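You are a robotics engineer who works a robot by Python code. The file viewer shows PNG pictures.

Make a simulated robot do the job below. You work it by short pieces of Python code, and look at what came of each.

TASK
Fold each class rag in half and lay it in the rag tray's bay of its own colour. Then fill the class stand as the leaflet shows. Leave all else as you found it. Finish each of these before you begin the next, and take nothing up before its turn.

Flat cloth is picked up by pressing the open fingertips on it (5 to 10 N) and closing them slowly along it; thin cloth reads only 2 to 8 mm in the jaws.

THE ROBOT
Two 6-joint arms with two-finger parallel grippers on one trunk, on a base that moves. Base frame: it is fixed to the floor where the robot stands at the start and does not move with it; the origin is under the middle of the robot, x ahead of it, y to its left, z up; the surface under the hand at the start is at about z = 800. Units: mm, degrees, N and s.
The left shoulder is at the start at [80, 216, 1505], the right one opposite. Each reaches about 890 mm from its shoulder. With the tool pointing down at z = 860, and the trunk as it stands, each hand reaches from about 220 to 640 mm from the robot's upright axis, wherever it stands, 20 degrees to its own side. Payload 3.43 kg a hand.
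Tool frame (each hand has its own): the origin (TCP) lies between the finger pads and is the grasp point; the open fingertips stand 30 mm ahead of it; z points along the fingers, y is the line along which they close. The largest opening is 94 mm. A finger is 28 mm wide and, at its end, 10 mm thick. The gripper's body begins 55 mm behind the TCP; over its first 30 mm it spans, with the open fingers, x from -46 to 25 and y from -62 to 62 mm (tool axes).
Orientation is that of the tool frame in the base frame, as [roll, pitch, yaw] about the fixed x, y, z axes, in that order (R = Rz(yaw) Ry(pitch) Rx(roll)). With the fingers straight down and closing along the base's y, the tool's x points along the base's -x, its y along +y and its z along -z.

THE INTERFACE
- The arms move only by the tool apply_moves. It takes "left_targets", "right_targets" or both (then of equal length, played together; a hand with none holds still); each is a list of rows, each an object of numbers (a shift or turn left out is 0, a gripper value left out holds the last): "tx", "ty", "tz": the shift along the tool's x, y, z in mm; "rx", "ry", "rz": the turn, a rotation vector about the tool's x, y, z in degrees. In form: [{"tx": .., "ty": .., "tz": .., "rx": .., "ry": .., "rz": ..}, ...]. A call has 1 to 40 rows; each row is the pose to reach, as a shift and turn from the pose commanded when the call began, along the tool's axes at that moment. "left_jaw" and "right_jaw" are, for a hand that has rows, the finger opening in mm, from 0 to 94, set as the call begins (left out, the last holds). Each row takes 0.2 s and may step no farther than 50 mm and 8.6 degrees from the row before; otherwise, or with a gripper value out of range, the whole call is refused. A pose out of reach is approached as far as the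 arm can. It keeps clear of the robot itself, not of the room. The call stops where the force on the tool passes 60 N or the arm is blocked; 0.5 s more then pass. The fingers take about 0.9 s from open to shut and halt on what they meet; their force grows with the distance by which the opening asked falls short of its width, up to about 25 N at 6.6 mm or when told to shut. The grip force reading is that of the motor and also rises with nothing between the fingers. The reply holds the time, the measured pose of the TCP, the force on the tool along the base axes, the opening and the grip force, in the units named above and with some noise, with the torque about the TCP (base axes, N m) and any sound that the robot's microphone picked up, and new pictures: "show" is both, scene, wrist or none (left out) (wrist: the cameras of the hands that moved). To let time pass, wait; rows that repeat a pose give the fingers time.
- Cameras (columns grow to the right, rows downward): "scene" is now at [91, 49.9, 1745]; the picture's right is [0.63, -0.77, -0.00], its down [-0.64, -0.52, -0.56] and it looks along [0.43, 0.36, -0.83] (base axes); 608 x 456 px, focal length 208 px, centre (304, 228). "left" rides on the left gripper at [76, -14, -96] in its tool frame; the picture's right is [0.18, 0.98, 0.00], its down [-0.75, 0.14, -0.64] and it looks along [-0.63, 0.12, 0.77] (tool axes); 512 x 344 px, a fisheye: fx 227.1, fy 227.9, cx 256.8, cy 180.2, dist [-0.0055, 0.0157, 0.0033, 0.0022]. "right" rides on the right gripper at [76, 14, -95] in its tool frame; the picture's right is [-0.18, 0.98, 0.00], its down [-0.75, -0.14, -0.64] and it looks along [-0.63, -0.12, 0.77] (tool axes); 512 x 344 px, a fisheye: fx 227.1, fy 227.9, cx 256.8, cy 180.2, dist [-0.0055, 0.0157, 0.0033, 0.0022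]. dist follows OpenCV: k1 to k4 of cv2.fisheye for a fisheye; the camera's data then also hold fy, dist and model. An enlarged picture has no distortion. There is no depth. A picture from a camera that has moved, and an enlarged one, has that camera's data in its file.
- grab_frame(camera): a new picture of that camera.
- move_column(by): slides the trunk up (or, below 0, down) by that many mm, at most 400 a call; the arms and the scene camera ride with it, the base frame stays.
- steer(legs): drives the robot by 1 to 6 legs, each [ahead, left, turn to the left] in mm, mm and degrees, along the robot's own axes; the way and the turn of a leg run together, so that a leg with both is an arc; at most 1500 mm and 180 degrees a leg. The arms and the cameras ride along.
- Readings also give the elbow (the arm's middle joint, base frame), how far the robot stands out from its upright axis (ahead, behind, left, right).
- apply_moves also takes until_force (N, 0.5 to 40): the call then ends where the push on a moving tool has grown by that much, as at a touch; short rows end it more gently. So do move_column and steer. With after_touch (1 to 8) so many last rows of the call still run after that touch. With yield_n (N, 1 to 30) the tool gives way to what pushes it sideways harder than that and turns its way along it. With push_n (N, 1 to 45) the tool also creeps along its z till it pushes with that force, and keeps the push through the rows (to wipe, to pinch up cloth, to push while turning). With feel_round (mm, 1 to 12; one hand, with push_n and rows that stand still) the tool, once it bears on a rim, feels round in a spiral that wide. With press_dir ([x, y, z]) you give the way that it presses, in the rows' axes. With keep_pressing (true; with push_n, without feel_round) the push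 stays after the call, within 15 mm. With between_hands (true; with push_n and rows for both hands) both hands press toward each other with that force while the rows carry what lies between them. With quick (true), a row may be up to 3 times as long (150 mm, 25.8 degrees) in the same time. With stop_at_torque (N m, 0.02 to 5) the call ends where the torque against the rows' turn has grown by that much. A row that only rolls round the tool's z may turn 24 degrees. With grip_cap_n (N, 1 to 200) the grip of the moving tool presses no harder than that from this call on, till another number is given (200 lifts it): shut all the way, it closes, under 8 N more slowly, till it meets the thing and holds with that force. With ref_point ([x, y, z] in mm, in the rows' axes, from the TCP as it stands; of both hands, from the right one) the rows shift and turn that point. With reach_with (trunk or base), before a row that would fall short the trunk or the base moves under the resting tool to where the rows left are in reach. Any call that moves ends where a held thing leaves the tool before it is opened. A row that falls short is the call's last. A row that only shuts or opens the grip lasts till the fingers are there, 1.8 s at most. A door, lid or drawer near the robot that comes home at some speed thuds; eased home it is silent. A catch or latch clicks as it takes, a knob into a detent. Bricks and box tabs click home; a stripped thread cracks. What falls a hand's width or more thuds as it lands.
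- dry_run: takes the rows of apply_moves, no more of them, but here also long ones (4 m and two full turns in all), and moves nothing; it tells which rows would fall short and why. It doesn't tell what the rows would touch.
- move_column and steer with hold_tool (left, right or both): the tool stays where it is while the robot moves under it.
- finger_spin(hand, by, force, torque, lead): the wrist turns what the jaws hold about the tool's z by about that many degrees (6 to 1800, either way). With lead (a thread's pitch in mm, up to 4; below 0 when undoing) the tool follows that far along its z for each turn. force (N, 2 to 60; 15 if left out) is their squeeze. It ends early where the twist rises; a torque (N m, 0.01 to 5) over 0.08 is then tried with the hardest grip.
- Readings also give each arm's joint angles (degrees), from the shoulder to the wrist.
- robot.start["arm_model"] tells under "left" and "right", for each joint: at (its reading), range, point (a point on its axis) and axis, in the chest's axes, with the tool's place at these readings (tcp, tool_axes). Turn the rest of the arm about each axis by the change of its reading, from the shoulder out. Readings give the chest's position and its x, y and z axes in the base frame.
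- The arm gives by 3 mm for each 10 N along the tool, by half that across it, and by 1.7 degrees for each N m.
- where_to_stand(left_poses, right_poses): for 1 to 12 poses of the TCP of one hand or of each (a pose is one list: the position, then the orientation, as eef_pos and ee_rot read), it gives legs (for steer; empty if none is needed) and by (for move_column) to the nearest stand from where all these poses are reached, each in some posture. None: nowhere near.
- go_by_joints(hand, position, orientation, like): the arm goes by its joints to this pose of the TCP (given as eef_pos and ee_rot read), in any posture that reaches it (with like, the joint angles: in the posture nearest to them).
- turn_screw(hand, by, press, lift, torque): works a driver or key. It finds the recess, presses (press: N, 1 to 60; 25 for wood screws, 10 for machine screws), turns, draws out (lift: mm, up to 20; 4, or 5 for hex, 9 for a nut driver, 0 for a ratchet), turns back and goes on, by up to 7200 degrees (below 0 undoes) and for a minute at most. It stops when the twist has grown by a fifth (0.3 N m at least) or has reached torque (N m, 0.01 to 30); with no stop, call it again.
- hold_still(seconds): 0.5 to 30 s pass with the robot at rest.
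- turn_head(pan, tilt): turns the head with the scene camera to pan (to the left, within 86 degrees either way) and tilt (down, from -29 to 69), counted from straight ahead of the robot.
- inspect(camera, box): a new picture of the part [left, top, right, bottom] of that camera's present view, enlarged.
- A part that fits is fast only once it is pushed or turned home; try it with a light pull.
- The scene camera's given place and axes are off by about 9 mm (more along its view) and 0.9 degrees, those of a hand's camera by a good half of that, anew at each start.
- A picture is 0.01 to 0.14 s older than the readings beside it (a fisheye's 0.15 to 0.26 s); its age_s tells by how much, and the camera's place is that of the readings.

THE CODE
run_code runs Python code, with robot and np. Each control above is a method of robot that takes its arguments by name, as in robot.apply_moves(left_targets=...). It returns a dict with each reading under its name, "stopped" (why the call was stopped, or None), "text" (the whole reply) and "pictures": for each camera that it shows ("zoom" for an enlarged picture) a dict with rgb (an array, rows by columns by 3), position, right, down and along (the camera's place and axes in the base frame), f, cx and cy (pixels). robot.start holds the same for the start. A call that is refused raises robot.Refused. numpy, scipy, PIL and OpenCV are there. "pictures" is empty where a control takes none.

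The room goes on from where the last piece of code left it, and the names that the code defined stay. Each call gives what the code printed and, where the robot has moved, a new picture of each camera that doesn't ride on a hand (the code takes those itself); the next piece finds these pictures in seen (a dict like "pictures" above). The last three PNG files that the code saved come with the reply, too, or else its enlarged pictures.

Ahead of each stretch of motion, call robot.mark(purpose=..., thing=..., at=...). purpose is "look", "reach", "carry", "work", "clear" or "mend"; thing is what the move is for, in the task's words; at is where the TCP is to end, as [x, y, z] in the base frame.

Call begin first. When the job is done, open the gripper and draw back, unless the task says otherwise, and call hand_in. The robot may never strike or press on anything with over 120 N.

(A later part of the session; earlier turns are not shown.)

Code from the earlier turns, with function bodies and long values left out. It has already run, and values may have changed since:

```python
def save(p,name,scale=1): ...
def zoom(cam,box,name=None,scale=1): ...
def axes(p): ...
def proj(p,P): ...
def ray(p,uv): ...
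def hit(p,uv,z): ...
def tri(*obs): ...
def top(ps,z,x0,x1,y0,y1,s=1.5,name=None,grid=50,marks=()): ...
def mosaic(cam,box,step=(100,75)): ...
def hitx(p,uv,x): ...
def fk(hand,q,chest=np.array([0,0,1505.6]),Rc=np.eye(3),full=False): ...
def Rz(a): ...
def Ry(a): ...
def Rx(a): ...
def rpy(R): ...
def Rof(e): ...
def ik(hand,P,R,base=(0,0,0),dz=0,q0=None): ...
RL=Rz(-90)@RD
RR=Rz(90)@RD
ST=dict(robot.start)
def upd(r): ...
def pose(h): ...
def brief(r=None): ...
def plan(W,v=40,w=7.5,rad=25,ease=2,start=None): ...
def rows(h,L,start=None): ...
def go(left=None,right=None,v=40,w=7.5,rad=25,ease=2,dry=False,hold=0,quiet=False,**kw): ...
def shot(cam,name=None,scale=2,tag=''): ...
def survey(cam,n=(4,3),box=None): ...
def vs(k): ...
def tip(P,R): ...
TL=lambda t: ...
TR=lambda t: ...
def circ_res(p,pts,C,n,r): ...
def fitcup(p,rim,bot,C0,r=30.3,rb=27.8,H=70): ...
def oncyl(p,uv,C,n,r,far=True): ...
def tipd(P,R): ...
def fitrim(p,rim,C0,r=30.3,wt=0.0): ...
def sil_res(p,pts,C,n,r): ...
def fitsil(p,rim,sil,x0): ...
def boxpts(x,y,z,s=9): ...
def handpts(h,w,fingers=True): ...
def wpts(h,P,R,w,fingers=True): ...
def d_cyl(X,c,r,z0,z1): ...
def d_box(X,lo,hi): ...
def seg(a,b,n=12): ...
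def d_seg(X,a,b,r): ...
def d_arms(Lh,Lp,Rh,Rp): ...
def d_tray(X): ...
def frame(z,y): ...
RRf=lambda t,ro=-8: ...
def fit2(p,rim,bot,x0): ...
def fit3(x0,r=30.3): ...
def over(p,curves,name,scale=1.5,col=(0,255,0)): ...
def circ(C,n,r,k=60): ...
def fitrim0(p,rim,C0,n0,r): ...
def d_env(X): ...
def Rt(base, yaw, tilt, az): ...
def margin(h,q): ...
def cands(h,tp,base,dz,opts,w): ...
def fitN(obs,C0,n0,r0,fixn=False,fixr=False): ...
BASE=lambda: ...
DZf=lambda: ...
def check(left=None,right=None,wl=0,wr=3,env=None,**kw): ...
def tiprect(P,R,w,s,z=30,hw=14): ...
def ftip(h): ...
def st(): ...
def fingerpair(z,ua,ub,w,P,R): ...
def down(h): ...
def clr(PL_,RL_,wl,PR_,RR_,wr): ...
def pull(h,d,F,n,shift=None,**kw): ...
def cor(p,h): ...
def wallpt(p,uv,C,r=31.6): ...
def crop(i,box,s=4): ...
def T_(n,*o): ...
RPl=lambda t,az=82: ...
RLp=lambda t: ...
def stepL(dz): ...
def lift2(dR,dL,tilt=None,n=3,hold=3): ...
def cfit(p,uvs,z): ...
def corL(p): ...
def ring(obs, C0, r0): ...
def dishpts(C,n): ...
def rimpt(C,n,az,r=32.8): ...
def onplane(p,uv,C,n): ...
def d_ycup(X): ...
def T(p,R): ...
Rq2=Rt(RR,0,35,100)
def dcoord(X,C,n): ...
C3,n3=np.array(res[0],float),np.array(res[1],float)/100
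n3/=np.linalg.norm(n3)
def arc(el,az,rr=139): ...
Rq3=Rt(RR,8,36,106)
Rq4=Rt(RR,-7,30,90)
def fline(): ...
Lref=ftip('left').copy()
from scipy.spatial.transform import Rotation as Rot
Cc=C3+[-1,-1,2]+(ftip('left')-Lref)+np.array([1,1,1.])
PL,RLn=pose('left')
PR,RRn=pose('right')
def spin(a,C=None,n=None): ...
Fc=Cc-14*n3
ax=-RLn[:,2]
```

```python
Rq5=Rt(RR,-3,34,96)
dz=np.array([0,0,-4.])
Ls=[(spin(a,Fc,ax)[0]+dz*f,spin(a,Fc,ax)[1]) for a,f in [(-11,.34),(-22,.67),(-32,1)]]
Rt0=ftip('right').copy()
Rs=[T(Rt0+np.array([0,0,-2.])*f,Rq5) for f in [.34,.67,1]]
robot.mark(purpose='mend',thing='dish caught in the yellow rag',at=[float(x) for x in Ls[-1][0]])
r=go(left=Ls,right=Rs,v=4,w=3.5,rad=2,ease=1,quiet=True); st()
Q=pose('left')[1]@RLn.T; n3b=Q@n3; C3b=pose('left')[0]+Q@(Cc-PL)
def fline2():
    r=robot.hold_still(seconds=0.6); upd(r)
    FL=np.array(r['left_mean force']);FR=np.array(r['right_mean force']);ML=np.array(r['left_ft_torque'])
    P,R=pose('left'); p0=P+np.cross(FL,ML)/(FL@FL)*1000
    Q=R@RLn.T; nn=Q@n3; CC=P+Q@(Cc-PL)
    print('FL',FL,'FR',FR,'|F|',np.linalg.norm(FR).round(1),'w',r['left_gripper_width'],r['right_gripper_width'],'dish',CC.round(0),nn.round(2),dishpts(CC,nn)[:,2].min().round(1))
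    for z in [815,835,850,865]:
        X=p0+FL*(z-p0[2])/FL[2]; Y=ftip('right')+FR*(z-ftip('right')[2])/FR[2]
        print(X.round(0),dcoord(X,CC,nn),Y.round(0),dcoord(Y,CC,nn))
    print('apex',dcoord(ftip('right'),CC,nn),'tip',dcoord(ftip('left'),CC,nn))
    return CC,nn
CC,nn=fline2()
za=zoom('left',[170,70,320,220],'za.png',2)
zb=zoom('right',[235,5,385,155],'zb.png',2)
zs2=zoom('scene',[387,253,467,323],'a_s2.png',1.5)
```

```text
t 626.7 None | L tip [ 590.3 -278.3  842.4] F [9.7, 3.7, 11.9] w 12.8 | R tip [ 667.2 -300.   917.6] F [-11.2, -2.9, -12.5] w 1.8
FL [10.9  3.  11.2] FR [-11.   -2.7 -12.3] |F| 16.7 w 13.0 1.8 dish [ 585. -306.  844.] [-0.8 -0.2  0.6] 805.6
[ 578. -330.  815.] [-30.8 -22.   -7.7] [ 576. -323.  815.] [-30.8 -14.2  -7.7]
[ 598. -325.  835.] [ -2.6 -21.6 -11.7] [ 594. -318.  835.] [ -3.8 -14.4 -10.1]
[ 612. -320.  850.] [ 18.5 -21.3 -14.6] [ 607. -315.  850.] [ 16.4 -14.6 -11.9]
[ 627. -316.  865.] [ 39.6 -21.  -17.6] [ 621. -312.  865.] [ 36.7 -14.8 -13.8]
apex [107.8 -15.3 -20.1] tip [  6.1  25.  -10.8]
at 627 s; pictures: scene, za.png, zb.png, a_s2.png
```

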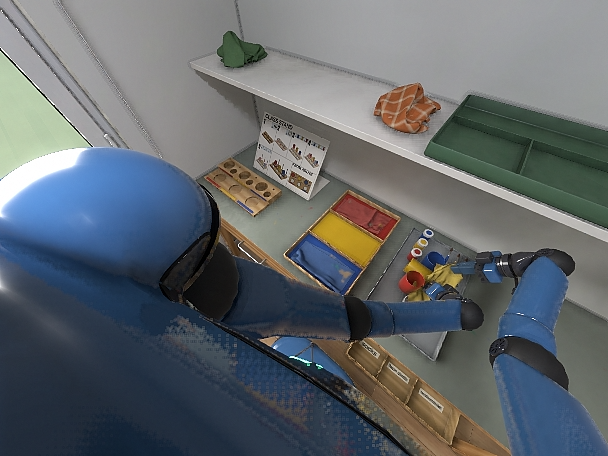

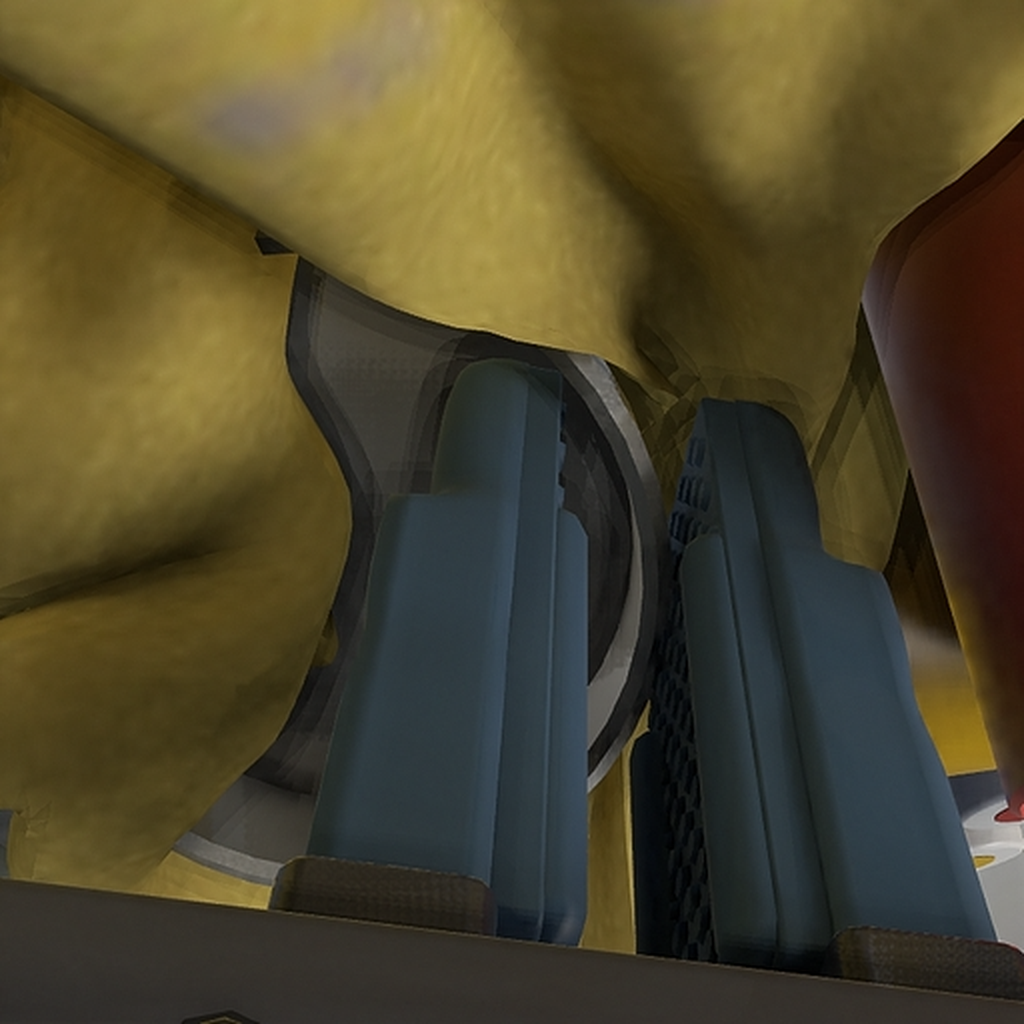

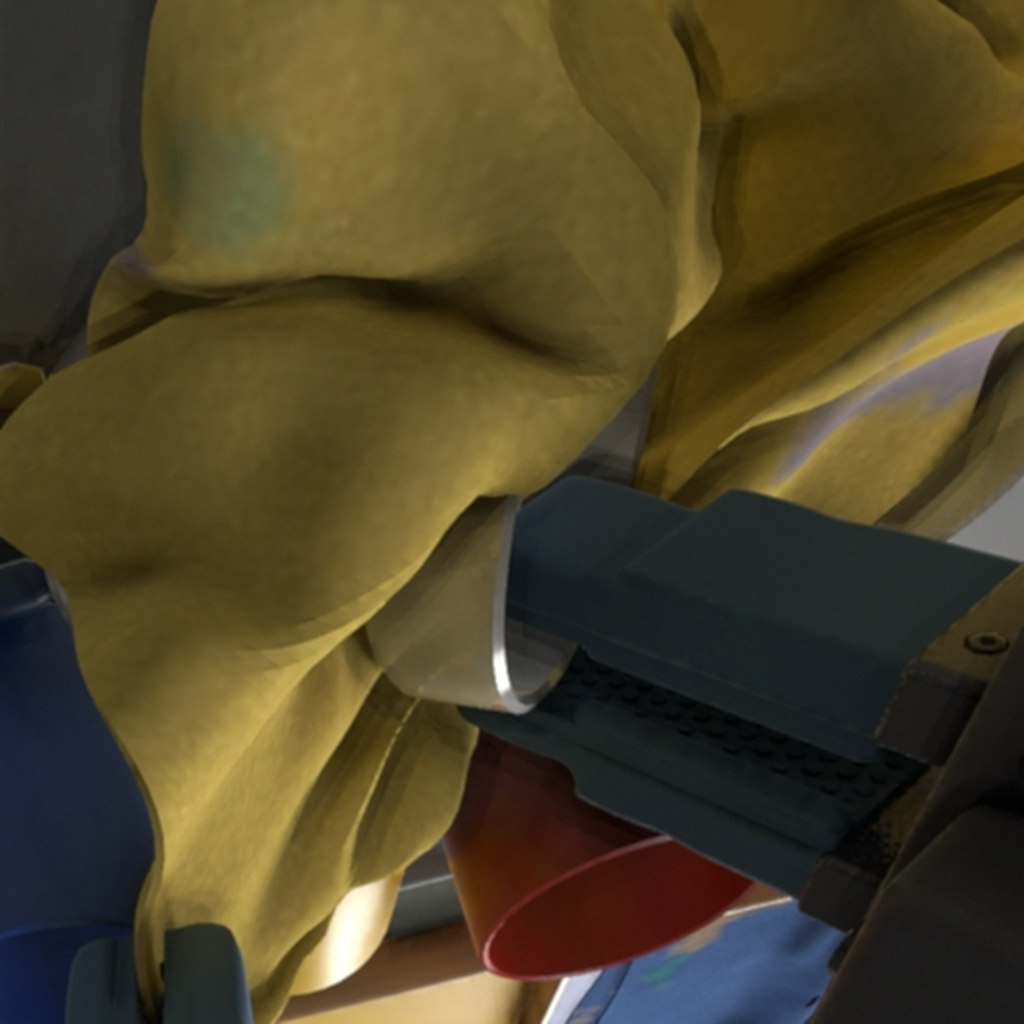

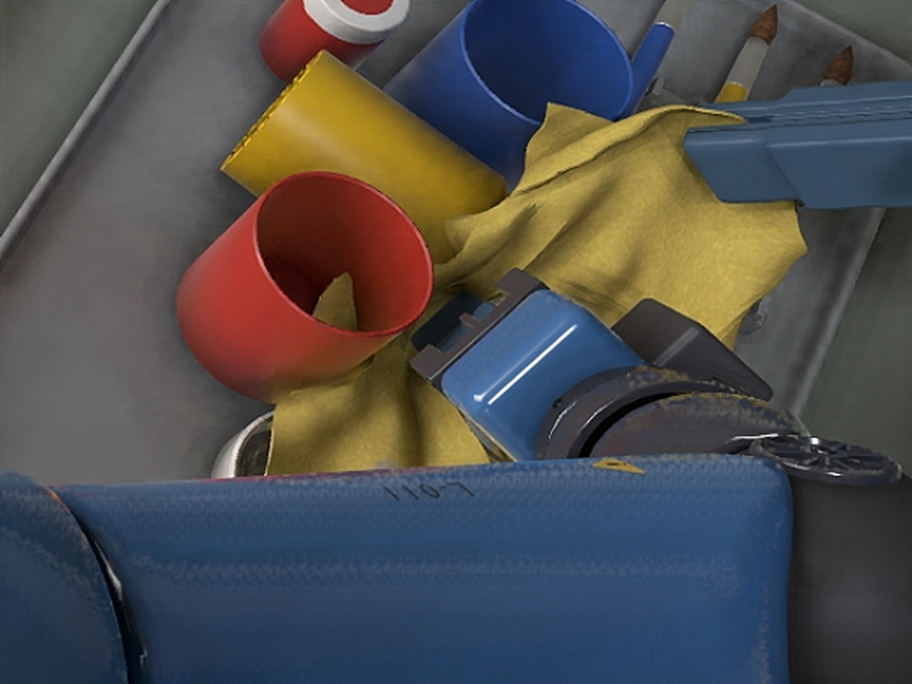

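```python
pa=np.array([(595,365),(630,430),(650,510),(652,600),(635,690),(595,775),(270,868),(220,858),(180,843)])/2
pb=np.array([(512,500),(502,580),(498,650),(505,695),(520,710),(548,685),(572,650),(642,450),(650,380)])/2
A=cor(za,'left');B=cor(zb,'right')
res=fitN([(A,pa),(B,pb)],CC,nn,32.8,fixr=True); print(res)
C4,n4=np.array(res[0],float),np.array(res[1],float)/100; n4/=np.linalg.norm(n4)
print(np.degrees(np.arccos(n4[2])), np.degrees(np.arctan2(n4[1],n4[0]))%360, dishpts(C4,n4)[:,2].min())
for X in [(577,-326,815),(596,-321,835),(610,-318,850),(624,-314,865)]: print(dcoord(np.array(X),C4,n4))
print('apex',dcoord(ftip('right'),C4,n4),'tip',dcoord(ftip('left'),C4,n4))
X=onplane(A,np.array([328,650])/2,C4-17.5*n4,n4); print('I bump',X.round(0),dcoord(X,C4,n4))
pl=shot('left','a_l.png',2); pr=shot('right','a_r.png',2)
```

```text
(array([ 585.9, -305.5,  849. ]), array([-77., -20.,  60.]), np.float64(32.8), np.float64(2.75))
52.9765807344352 194.56027561935687 810.3919643792276
[-35.4 -17.6  -9.5]
[ -7.6 -17.5 -13.1]
[ 13.  -18.2 -15.5]
[ 33.7 -17.8 -18.1]
apex [103.1 -15.1 -22.7] tip [  1.5  25.2 -12.8]
I bump [ 607. -307.  846.] [  9.9  -7.1 -17.5]
at 627 s; pictures: a_l.png, a_r.png
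```

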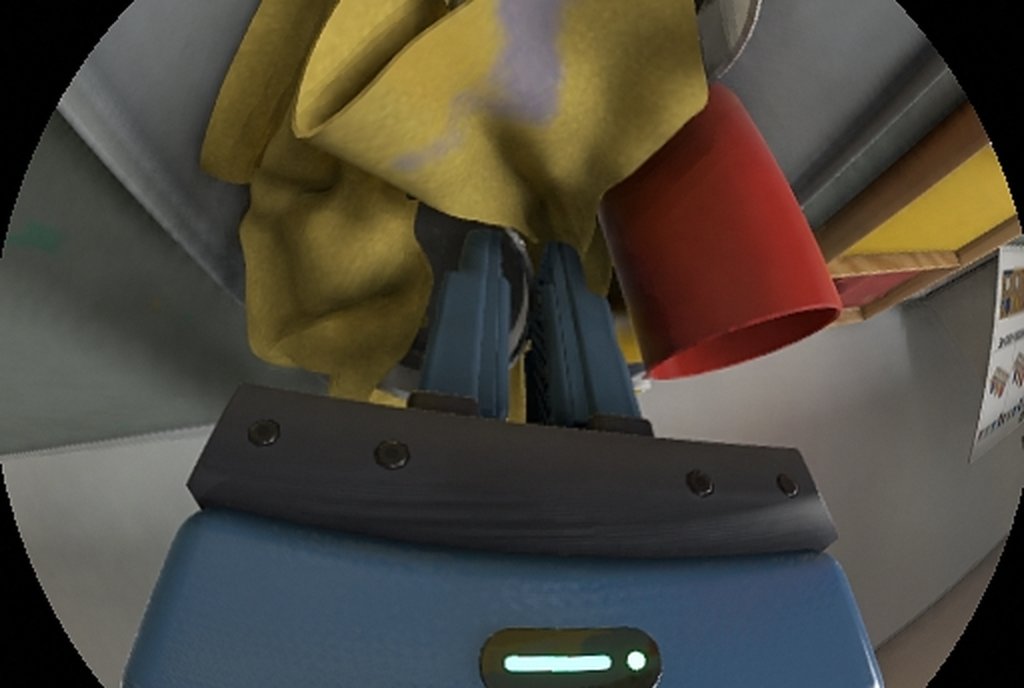

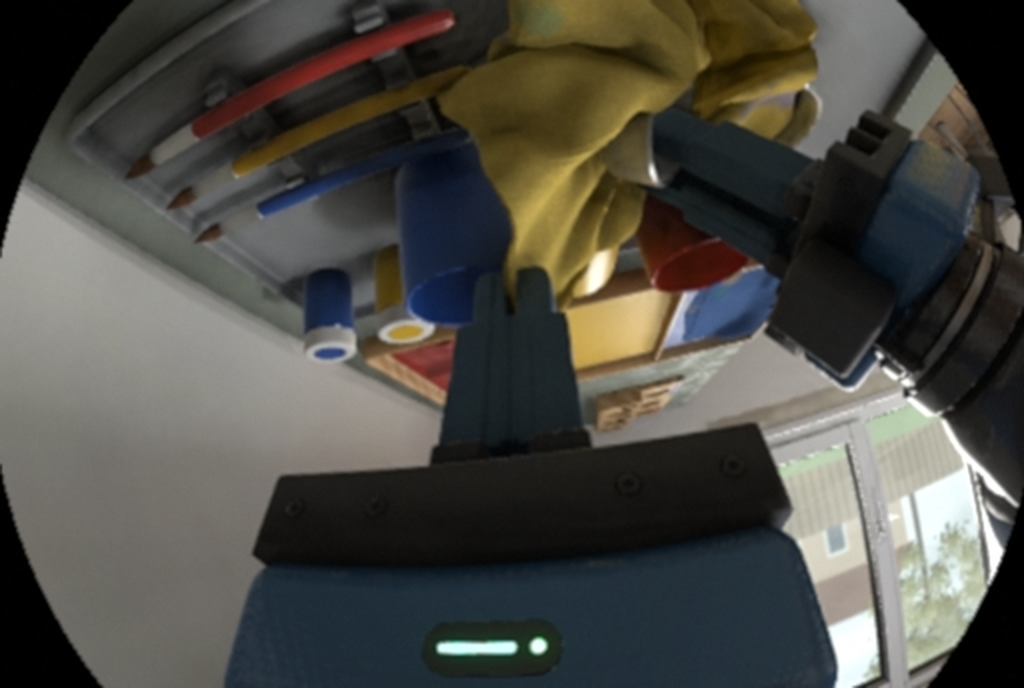

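```python
A0=np.array([577,-325,815.])+np.array([0,0,-4.])
PL,RLn=pose('left'); Cc=C4.copy(); n3=n4.copy()
Rs=[T(arc(55,18,137.5),Rq2),T(arc(62,22,137),Rq3),T(arc(68,28,136.5),Rq3)]
Ls=[(PL+np.array([0,0,-4.]),RLn)]*3
_=check(left=Ls,right=Rs,wl=13,wr=2,v=5,rad=5)
robot.mark(purpose='mend',thing='yellow rag',at=[float(x) for x in Rs[-1][0]])
r=go(left=Ls,right=Rs,v=5,rad=5,ease=1,quiet=True); st()
CC,nn=fline2()
za=zoom('left',[170,70,320,220],'za.png',2)
zb=zoom('right',[215,0,365,150],'zb.png',2)
zs2=zoom('scene',[387,253,467,323],'a_s2.png',1.5)
```

```text
rows 12 min envL,envR,arms,-ikL,-ikR [28. 40. 27. -0. -0.] at [ 5  0 11  5  6]
t 630.0 None | L tip [ 585.1 -277.6  833.7] F [1.1, 0.4, 3.0] w 8.1 | R tip [ 626.9 -303.8  943.8] F [-0.1, -0.6, -3.9] w 1.8
FL [1.  0.4 2.8] FR [-1.4 -0.2 -4.1] |F| 4.3 w 8.2 1.8 dish [ 580. -305.  840.] [-0.8 -0.2  0.6] 801.4
[ 595. -329.  815.] [-14.7 -27.1 -21.7] [ 584. -311.  815.] [-18.4  -6.6 -16.9]
[ 602. -326.  835.] [  5.7 -26.1 -15.3] [ 590. -310.  835.] [ 1.5 -7.2 -9.9]
[ 607. -324.  850.] [ 21.  -25.3 -10.5] [ 595. -309.  850.] [16.4 -7.7 -4.6]
[ 612. -322.  865.] [ 36.3 -24.5  -5.7] [ 600. -308.  865.] [31.3 -8.2  0.7]
apex [109.4 -10.6  28.5] tip [  2.1  25.1 -12.8]
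at 632 s; pictures: scene, za.png, zb.png, a_s2.png
```

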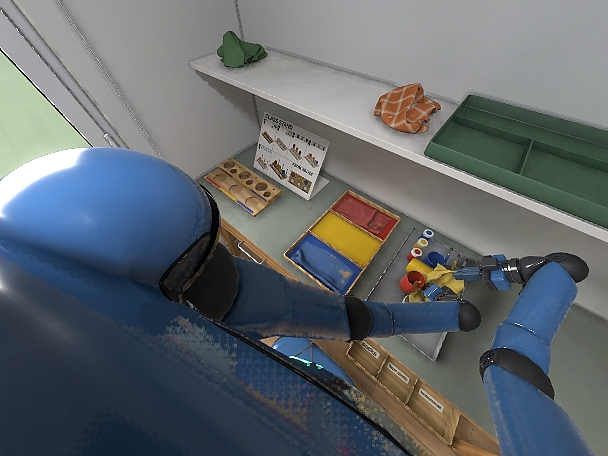

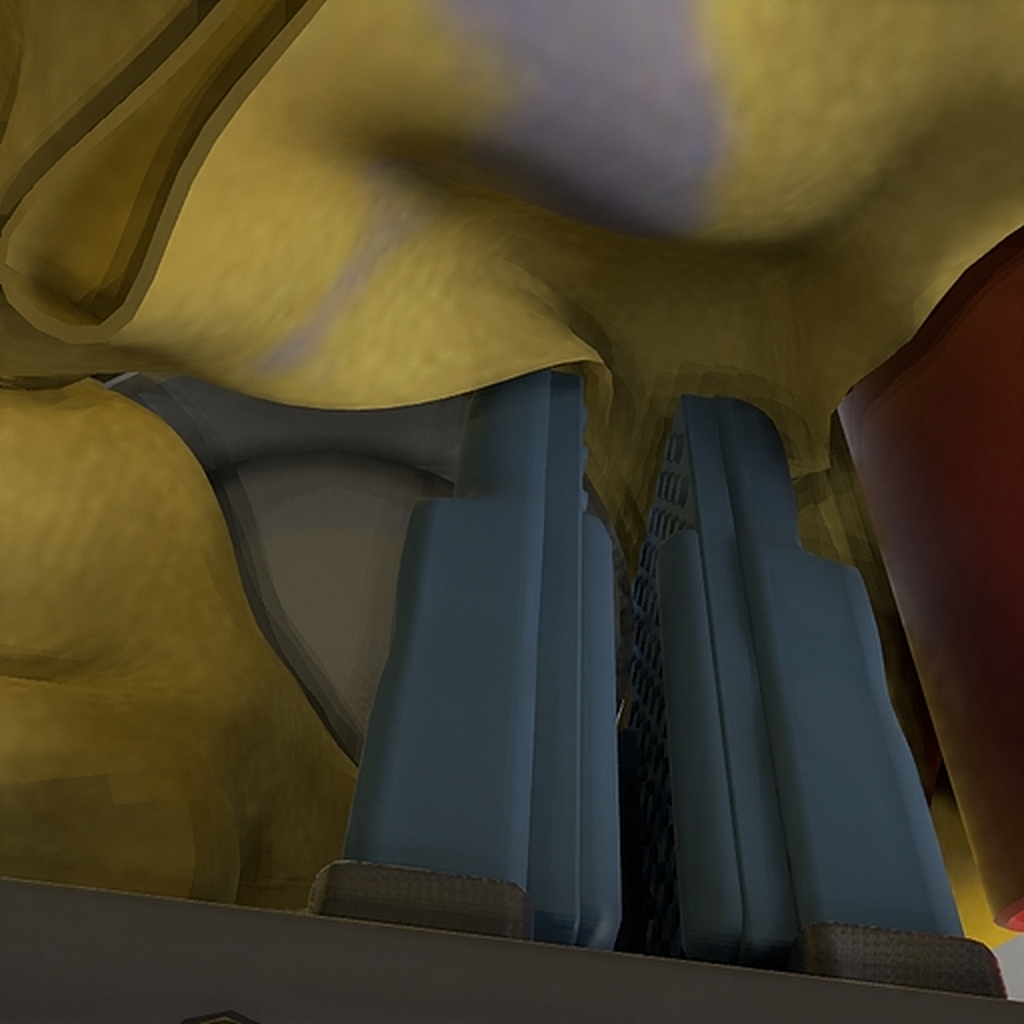

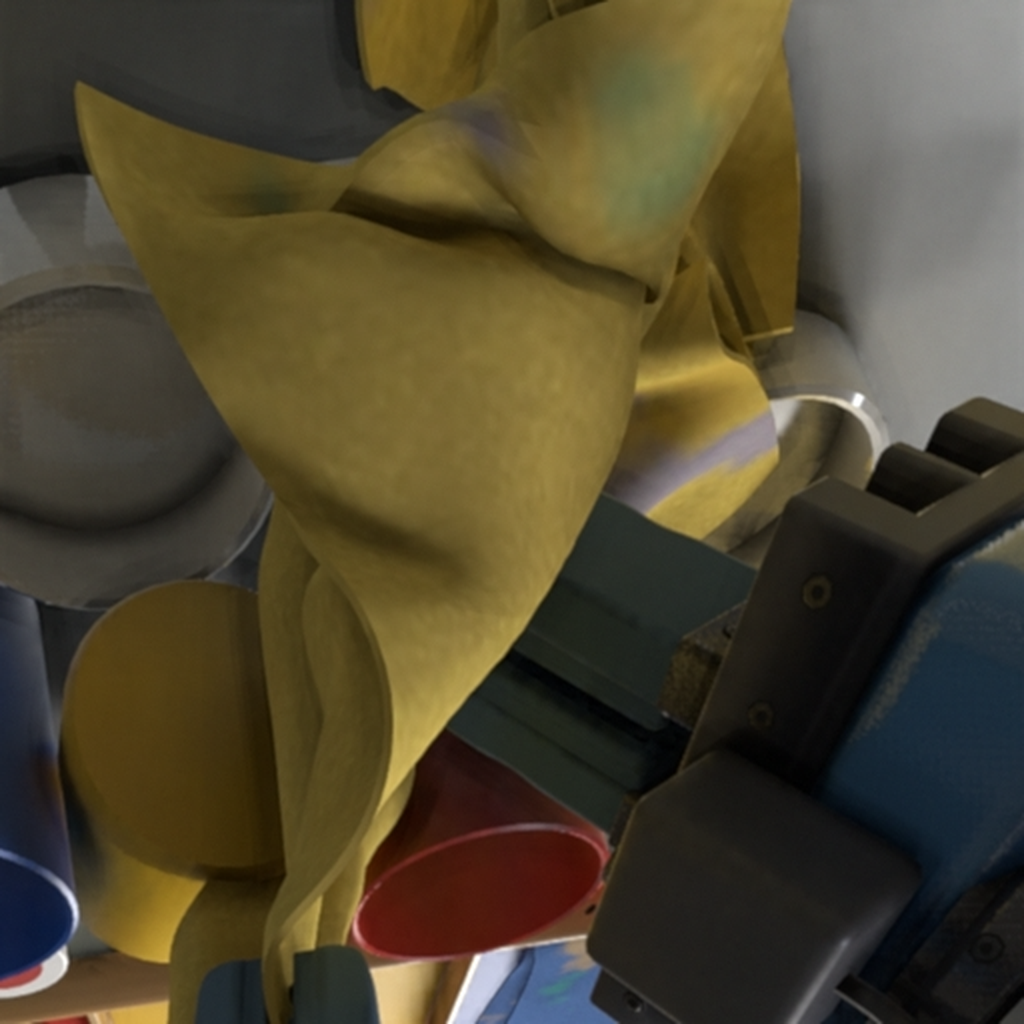

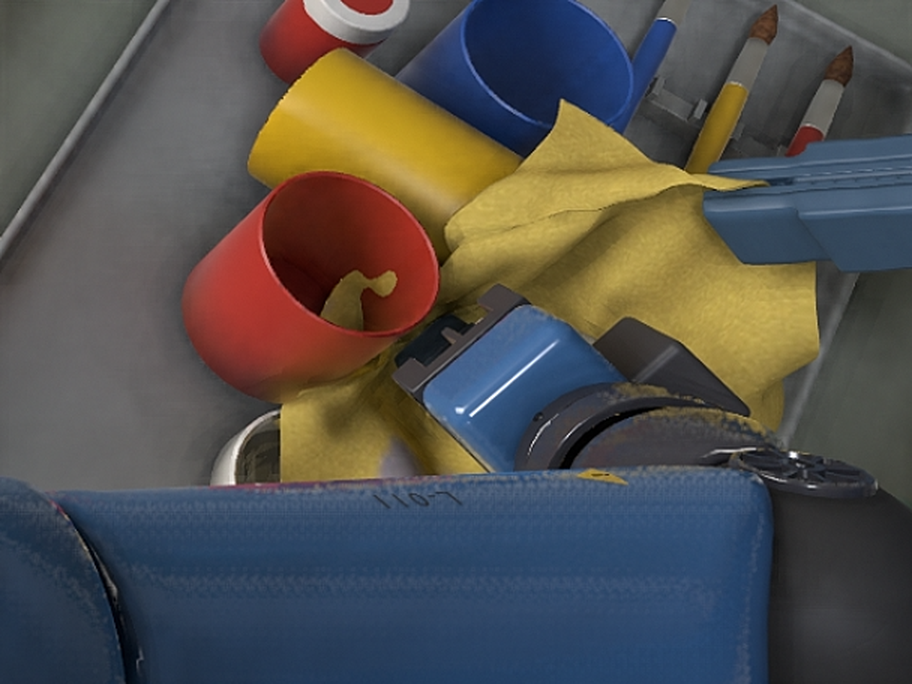

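```python
pl=shot('left','a_l.png',2); pr=shot('right','a_r.png',2)
zc=zoom('right',[150,0,330,130],'zc.png',2)
```

```text
at 632 s; pictures: a_l.png, a_r.png, zc.png
```

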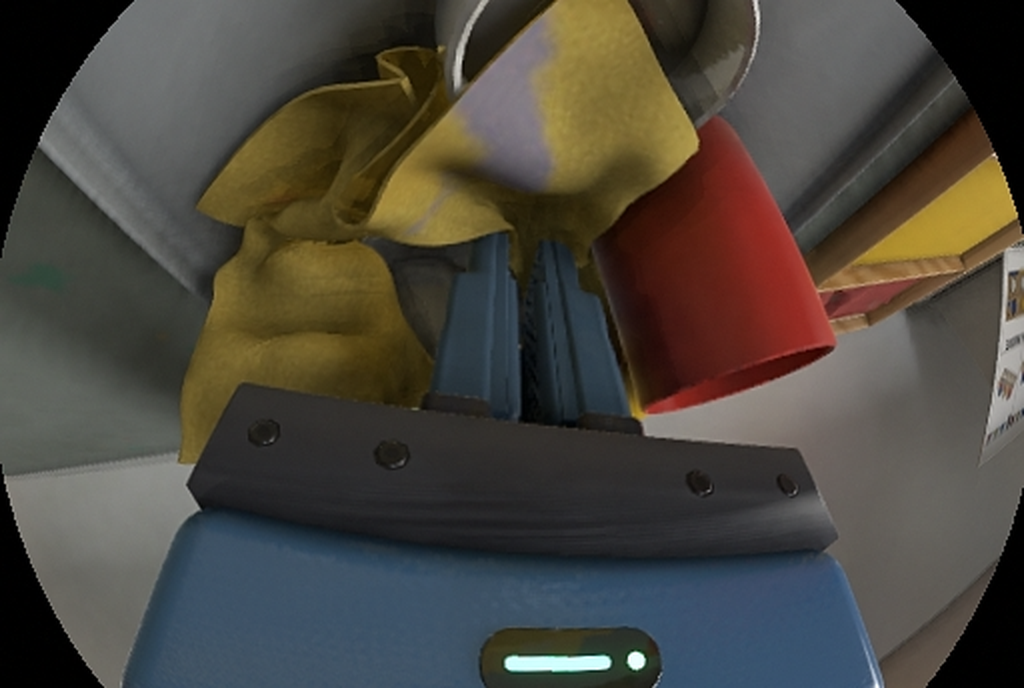

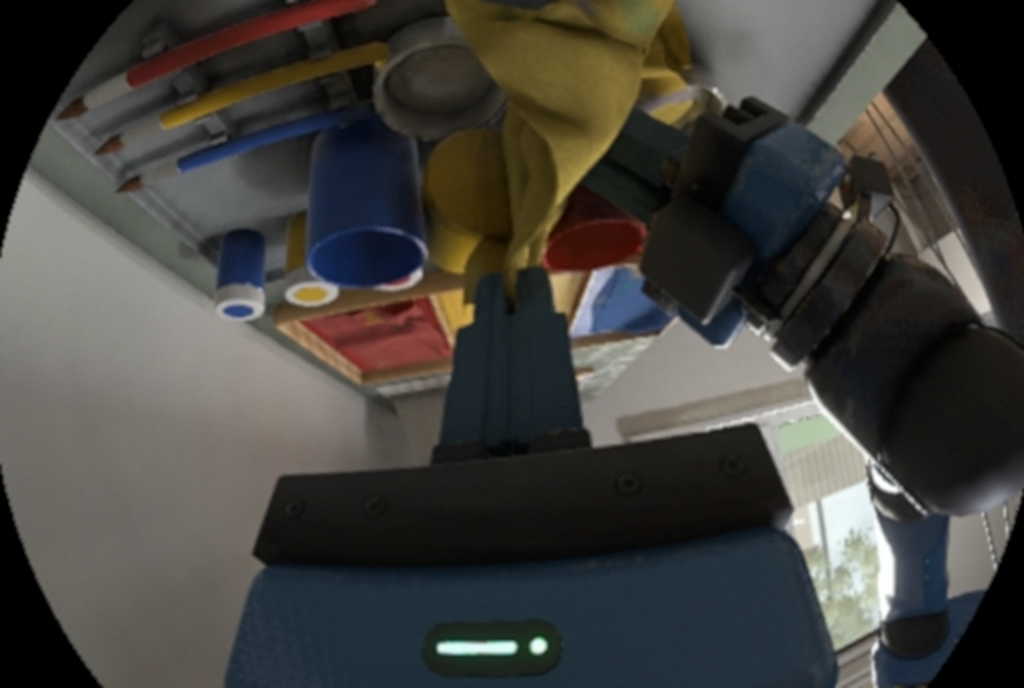

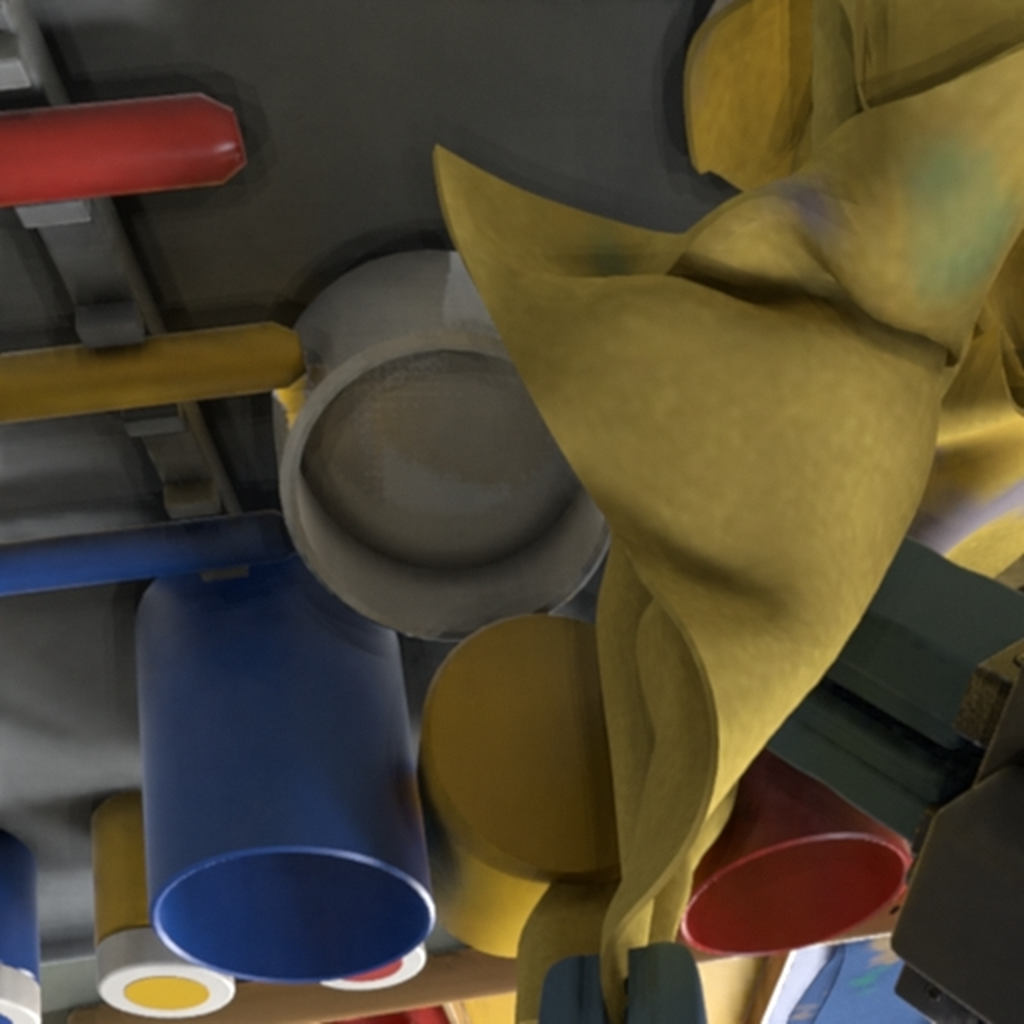

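```python
from scipy.optimize import least_squares
A=cor(za,'left')
fl_pts=np.array([(212,472),(260,457),(330,452),(400,465),(447,485)])/2
rm_pts=np.array([(108,385),(135,376)])/2
P_,R_=pose('left'); tp=ftip('left'); wd=ST['left_gripper_width']
def circ(C,n,r,m=720):
    a=np.cross(n,[0,0,1.]);a/=np.linalg.norm(a);b=np.cross(n,a);t=np.linspace(0,2*np.pi,m)
    return C+r*(np.outer(np.cos(t),a)+np.outer(np.sin(t),b))
def raydist(p,uv,X):
    o=np.array(p['position'],float);d=ray(p,uv);V=X-o
    return np.linalg.norm(V-np.outer(V@d,d),axis=1).min()
def model(x):
    n=R_@Rot.from_rotvec([x[4],x[3],0]).as_matrix()@np.array([0,0,-1.]); C=tp+R_@x[:3]; return C,n
def resid(x):
    C,n=model(x); F=circ(C-17.6*n,n,31.6,1440);Rm=circ(C,n,32.8,1440)
    e=[raydist(A,q,F) for q in fl_pts]+[raydist(A,q,Rm) for q in rm_pts]
    wall=np.vstack([circ(C-k*n,n,34) for k in (0,4,8,12)]); W=(wall-tp)@R_
    m=(abs(W[:,0])<14)&(W[:,2]<0)
    e.append(0.5*((W[m,1].max() if m.any() else 0)-wd/2))
    e.append(x[4]*8)
    return e
for a0 in [0.3,0.9,-0.9,-0.3]:
    s=least_squares(resid,[0,-30,-8,a0,0],diff_step=1e-2,x_scale=[1,1,1,.03,.03]); C,n=model(s.x)
    print(s.x.round(2),C.round(0),n.round(2),round(np.degrees(np.arccos(n[2]))),round(s.cost,2),dishpts(C,n)[:,2].min().round(0))
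zs3=zoom('scene',[412,275,457,315],'a_s2.png',1.5)
zd=zoom('left',[100,10,260,170],'zd.png',2)
```

```text
[ 21.9 -27.3 -51.8   0.8   0.1] [ 537. -310.  857.] [ 0.2 -0.2  0.9] 19 3.11 828.0
[ 43.8 -19.7 -93.1   0.8   0.1] [ 497. -308.  883.] [ 0.2 -0.2  0.9] 19 3.36 853.0
[ -9.5 -29.7  -4.   -1.2  -0.1] [ 589. -309.  833.] [-1.   0.1 -0.1] 99 0.37 803.0
[-10.6 -29.1   6.1  -1.3  -0. ] [ 595. -306.  825.] [-1.   0.1 -0.2] 105 0.32 798.0
at 632 s; pictures: a_s2.png, zd.png
```

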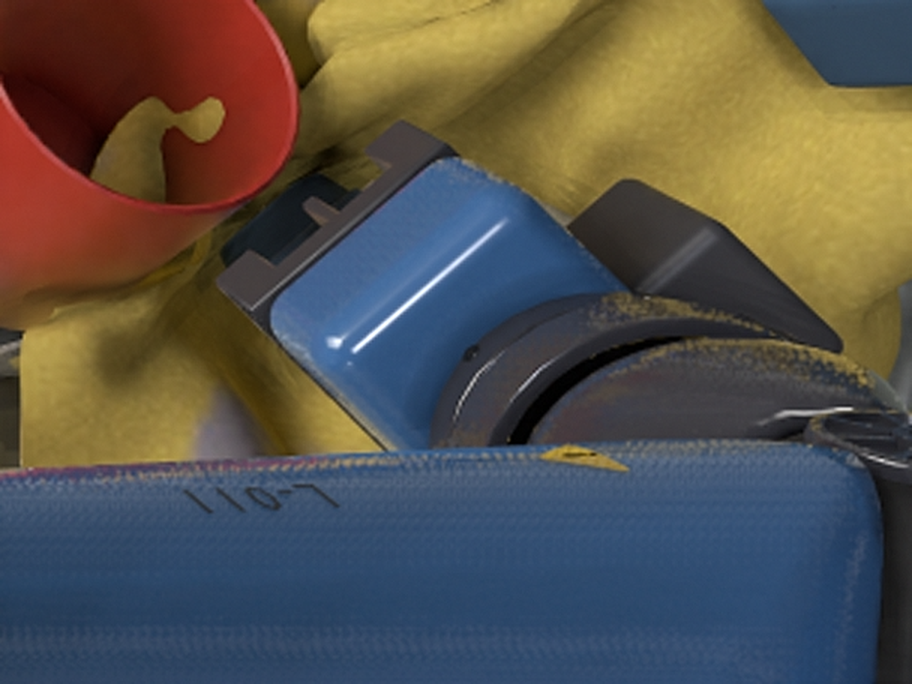

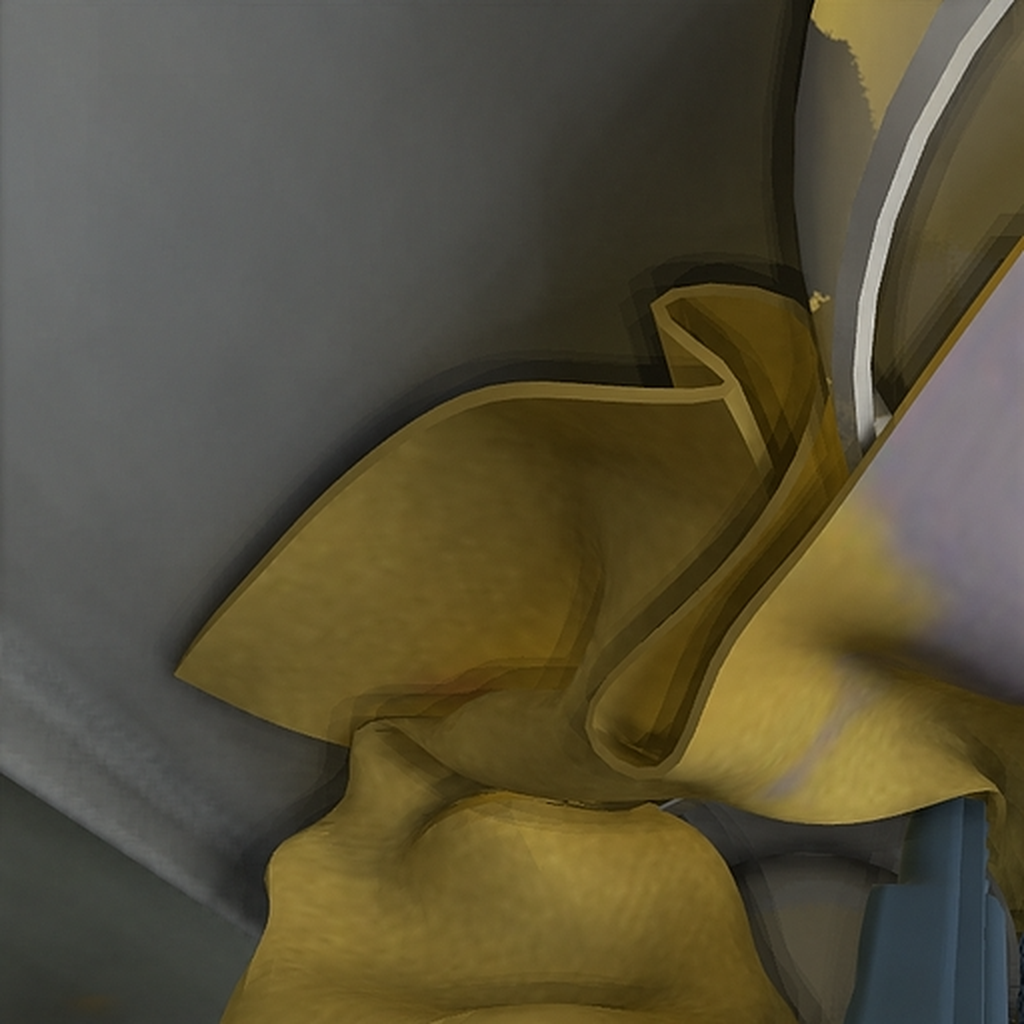

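```python
Zc=cor(zc,'right')
p1=np.array([(290,470),(315,398),(380,352),(450,340),(598,545),(540,603),(440,637),(355,602),(305,540)])/2
print('D1',cfit(Zc,p1,823.5))
pb=np.array([(158,915),(200,865),(280,850),(380,868),(432,915),(390,962),(290,980),(200,962)])/2
print('blue',cfit(Zc,pb,884))
pr_=np.array([(685,925),(715,872),(790,838),(870,838),(905,865),(860,920),(780,950),(710,950)])/2
print('red',cfit(Zc,pr_,884))
py=np.array([(420,750),(440,670),(500,622),(570,615),(440,815),(490,860),(560,880)])/2
print('ybase',fitN([(Zc,py)],np.array([620,-250,845.]),np.array([-.1,-.9,.3]),24.5,fixr=True))
PLc=cor(pl,'left')
p2=np.array([(458,95),(460,55),(475,15),(757,10),(752,50),(730,90),(700,122)])/2
print('D2',cfit(PLc,p2,823.5))
```

```text
D1 (array([ 641. , -293.2]), np.float64(31.7), np.float64(1.3))
blue (array([ 692. , -246.8]), np.float64(29.6), np.float64(0.9))
red (array([ 570.6, -221.8]), np.float64(29.8), np.float64(1.2))
ybase (array([ 629.5, -298.7,  886.5]), array([ -5., -97.,  24.]), np.float64(24.5), np.float64(0.2))
D2 (array([ 512.1, -261. ]), np.float64(31.9), np.float64(0.6))
at 632 s; pictures: none, as the robot has not moved
```

```python
top([PLc],809,460,660,-400,-180,s=4,name='t1.png',grid=20)
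print(PLc['position'])
ze=zoom('left',[160,100,280,220],'ze.png',2)
```

```text
[ 459.6 -302.6  896.3]
at 632 s; pictures: t1.png, ze.png
```

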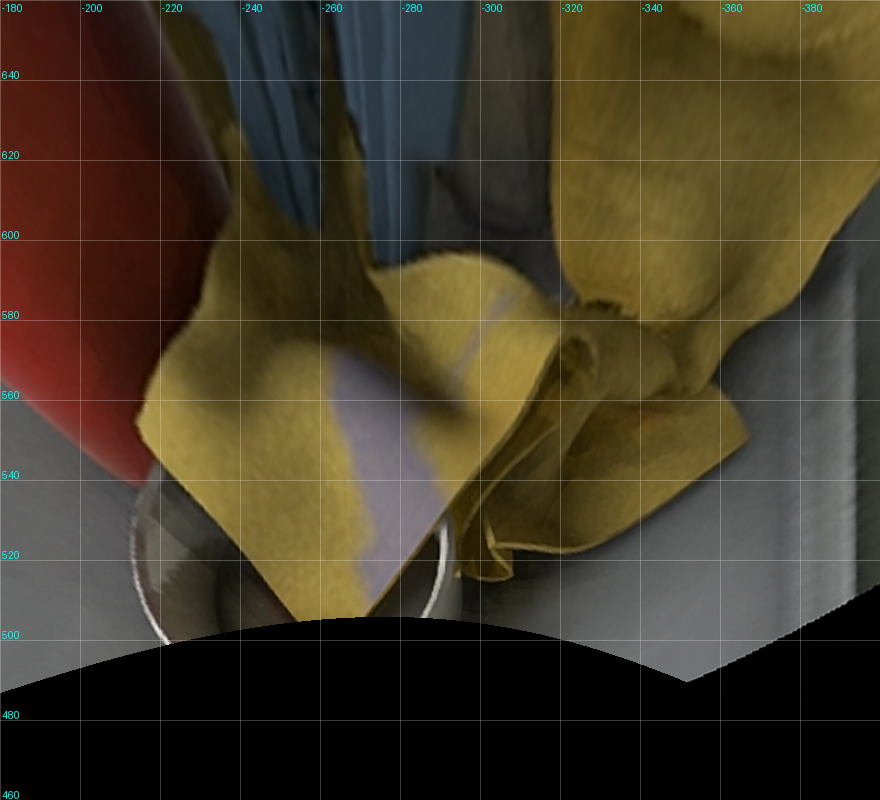

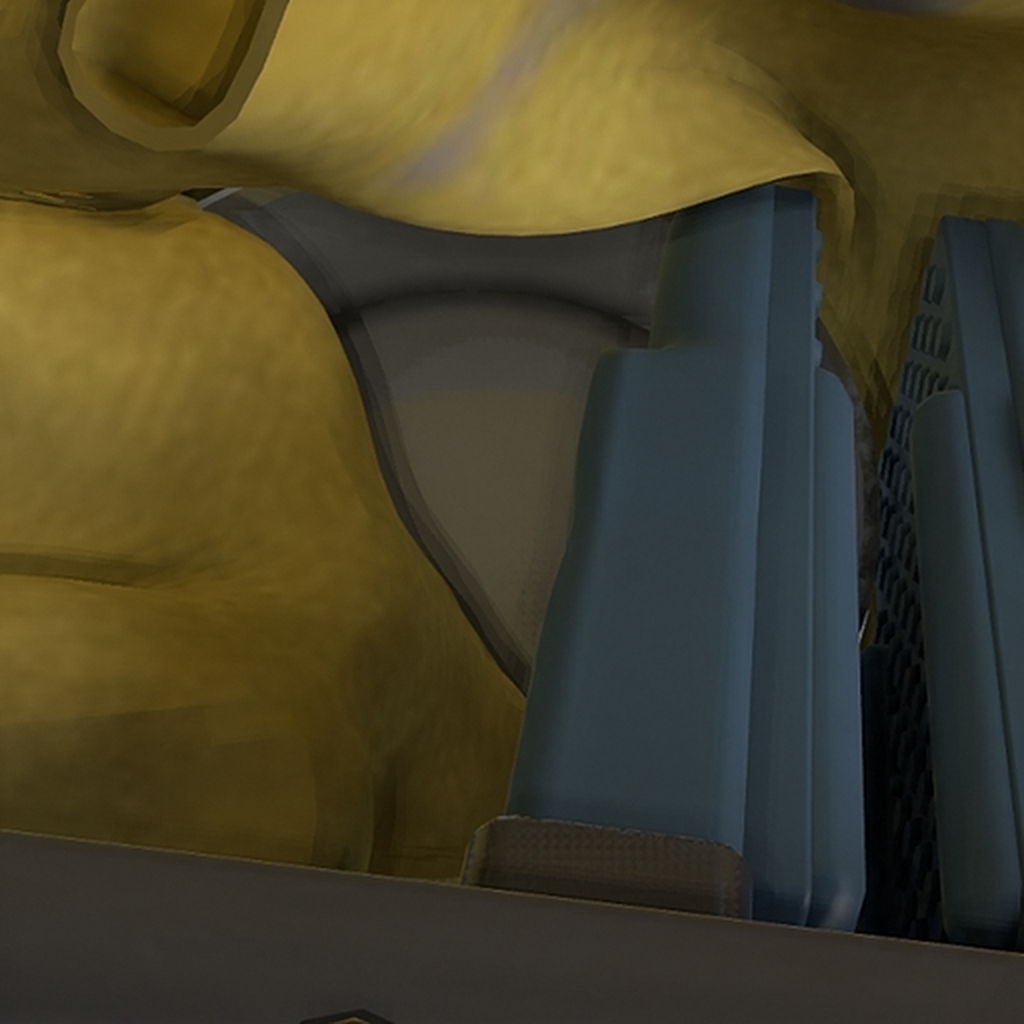

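```python
PL,RLn=pose('left'); PR,RRn=pose('right')
Cd=np.array([589,-309,837.5]); nd=np.array([-.99,.1,-.08]); nd/=np.linalg.norm(nd)
cT=RLn.T@(Cd-PL); nT=RLn.T@nd
print(RLn.round(2), cT.round(1), nT.round(2))
def low(C,n):
    X=np.vstack([circ(C,n,34,90),circ(C-20*n,n,34,90)]); return X[X[:,2].argmin()]
def dishpose(R,xy,zlow):
    n=R@nT; lo=low(np.zeros(3),n); b=circ(-20*n,n,34,90); b=b[b[:,2].argmin()]
    C=np.array([xy[0]-b[0],xy[1]-b[1],zlow-lo[2]]); return C-R@cT,C,n
from scipy.spatial.transform import Slerp
for tt in [8,12,16]:
  Rend=Rt(RL,100,tt,10); sl=Slerp([0,1],Rot.from_matrix([RLn,Rend]))
  for f,xy,ap in [(0.33,(586,-314),(626,-304,932)),(.67,(563,-320),(624,-305,924)),(1,(540,-325),(622,-306,914))]:
    R=sl(f).as_matrix(); P,C,n=dishpose(R,xy,812)
    print(tt,(P+30*R[:,2]).round(0),C.round(0),n.round(2),round(np.degrees(np.arccos(n[2]))),clr(P,R,5,T(ap,Rq3)[0],Rq3,2), np.linalg.norm(np.array(ap)-(C-14.6*n+28.6*(np.array([0,0,1])-n*n[2])/np.sqrt(1-n[2]**2))).round(0))
```

```text
[[-0.8  0.1  0.5]
 [ 0.2  0.9  0.2]
 [-0.5  0.3 -0.8]] [-12.  -28.5  22. ] [ 0.9  0.  -0.4]
8 [ 560. -284.  840.] [ 567. -315.  847.] [-1. -0.  0.] 88 {'ik': (0, 0), 'elbow': (55, 54), 'env': (37, 57), 'arms': 17, 'zmin': (832, 923)} 72.0
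8 [ 537. -293.  841.] [ 549. -322.  849.] [-1.  -0.1  0.2] 80 {'ik': (0, 0), 'elbow': (57, 53), 'env': (45, 53), 'arms': 12, 'zmin': (836, 915)} 76.0
8 [ 516. -301.  841.] [ 532. -327.  850.] [-0.9 -0.2  0.3] 72 {'ik': (0, 0), 'elbow': (60, 52), 'env': (45, 47), 'arms': 21, 'zmin': (839, 905)} 81.0
12 [ 559. -284.  840.] [ 567. -315.  846.] [-1.  0.  0.] 89 {'ik': (0, 0), 'elbow': (56, 54), 'env': (37, 57), 'arms': 18, 'zmin': (832, 923)} 73.0
12 [ 536. -293.  840.] [ 548. -322.  848.] [-1.  -0.1  0.1] 83 {'ik': (0, 0), 'elbow': (59, 53), 'env': (45, 53), 'arms': 12, 'zmin': (834, 915)} 78.0
12 [ 514. -301.  839.] [ 529. -328.  850.] [-1.  -0.2  0.2] 76 {'ik': (0, 0), 'elbow': (63, 52), 'env': (47, 47), 'arms': 18, 'zmin': (837, 905)} 85.0
16 [ 558. -284.  839.] [ 566. -315.  846.] [-1.  0. -0.] 90 {'ik': (0, 0), 'elbow': (57, 54), 'env': (37, 57), 'arms': 20, 'zmin': (831, 923)} 74.0
16 [ 535. -293.  838.] [ 546. -322.  847.] [-1.  -0.1  0.1] 86 {'ik': (0, 0), 'elbow': (61, 53), 'env': (45, 53), 'arms': 14, 'zmin': (832, 915)} 80.0
16 [ 512. -301.  838.] [ 526. -328.  849.] [-1.  -0.2  0.2] 80 {'ik': (0, 0), 'elbow': (65, 52), 'env': (49, 47), 'arms': 15, 'zmin': (834, 905)} 88.0
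at 632 s; pictures: none, as the robot has not moved
```

```python
PL,RLn=pose('left'); L0=ftip('left').copy(); Rt0=ftip('right').copy()
ap=Rt0+np.array([-2,0,-7.])
RN=Rt(RL,88,28,-2)
Ls=[T(L0-30*RLn[:,2]+[0,0,4],RLn),T((535,-305,872),RN)]
robot.mark(purpose='mend',thing='dish caught in the yellow rag',at=[float(x) for x in Ls[-1][0]])
r=go(left=[(PL,RLn)],right=[T(ap,Rq3)],v=4,ease=1,quiet=True); st()
r=go(left=[(pose('left')[0],RLn)],v=4,ease=0,left_jaw=15,hold=1,quiet=True); st()
_=check(left=Ls,right=[T(ap,Rq3)]*2,wl=15,wr=2,v=12,rad=10)
r=go(left=Ls,v=12,rad=10,quiet=True); st()
pl2=shot('left','a_l.png',2); pr=shot('right','a_r.png',2)
za=zoom('left',[170,70,340,220],'za.png',2)
```

```text
t 633.6 None | L tip [ 584.6 -277.4  833.5] F [0.7, 0.5, 1.4] w 8.1 | R tip [ 625.  -301.2  938. ] F [0.0, 0.4, -1.0] w 1.8
t 634.1 None | L tip [ 584.2 -277.7  832.7] F [-0.1, 0.2, -0.8] w 14.7 | R tip [ 624.6 -301.7  938.3] F [0.3, -0.1, -1.6] w 1.8
rows 8 min envL,envR,arms,-ikL,-ikR [28. 61.  6. -0. -0.] at [0 4 4 4 1]
t 636.4 None | L tip [ 534.8 -304.8  873.3] F [-1.1, 0.0, 0.7] w 14.7 | R tip [ 624.6 -301.6  938.4] F [-0.5, -0.2, -1.3] w 1.8
at 637 s; pictures: scene, a_l.png, a_r.png, za.png
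```

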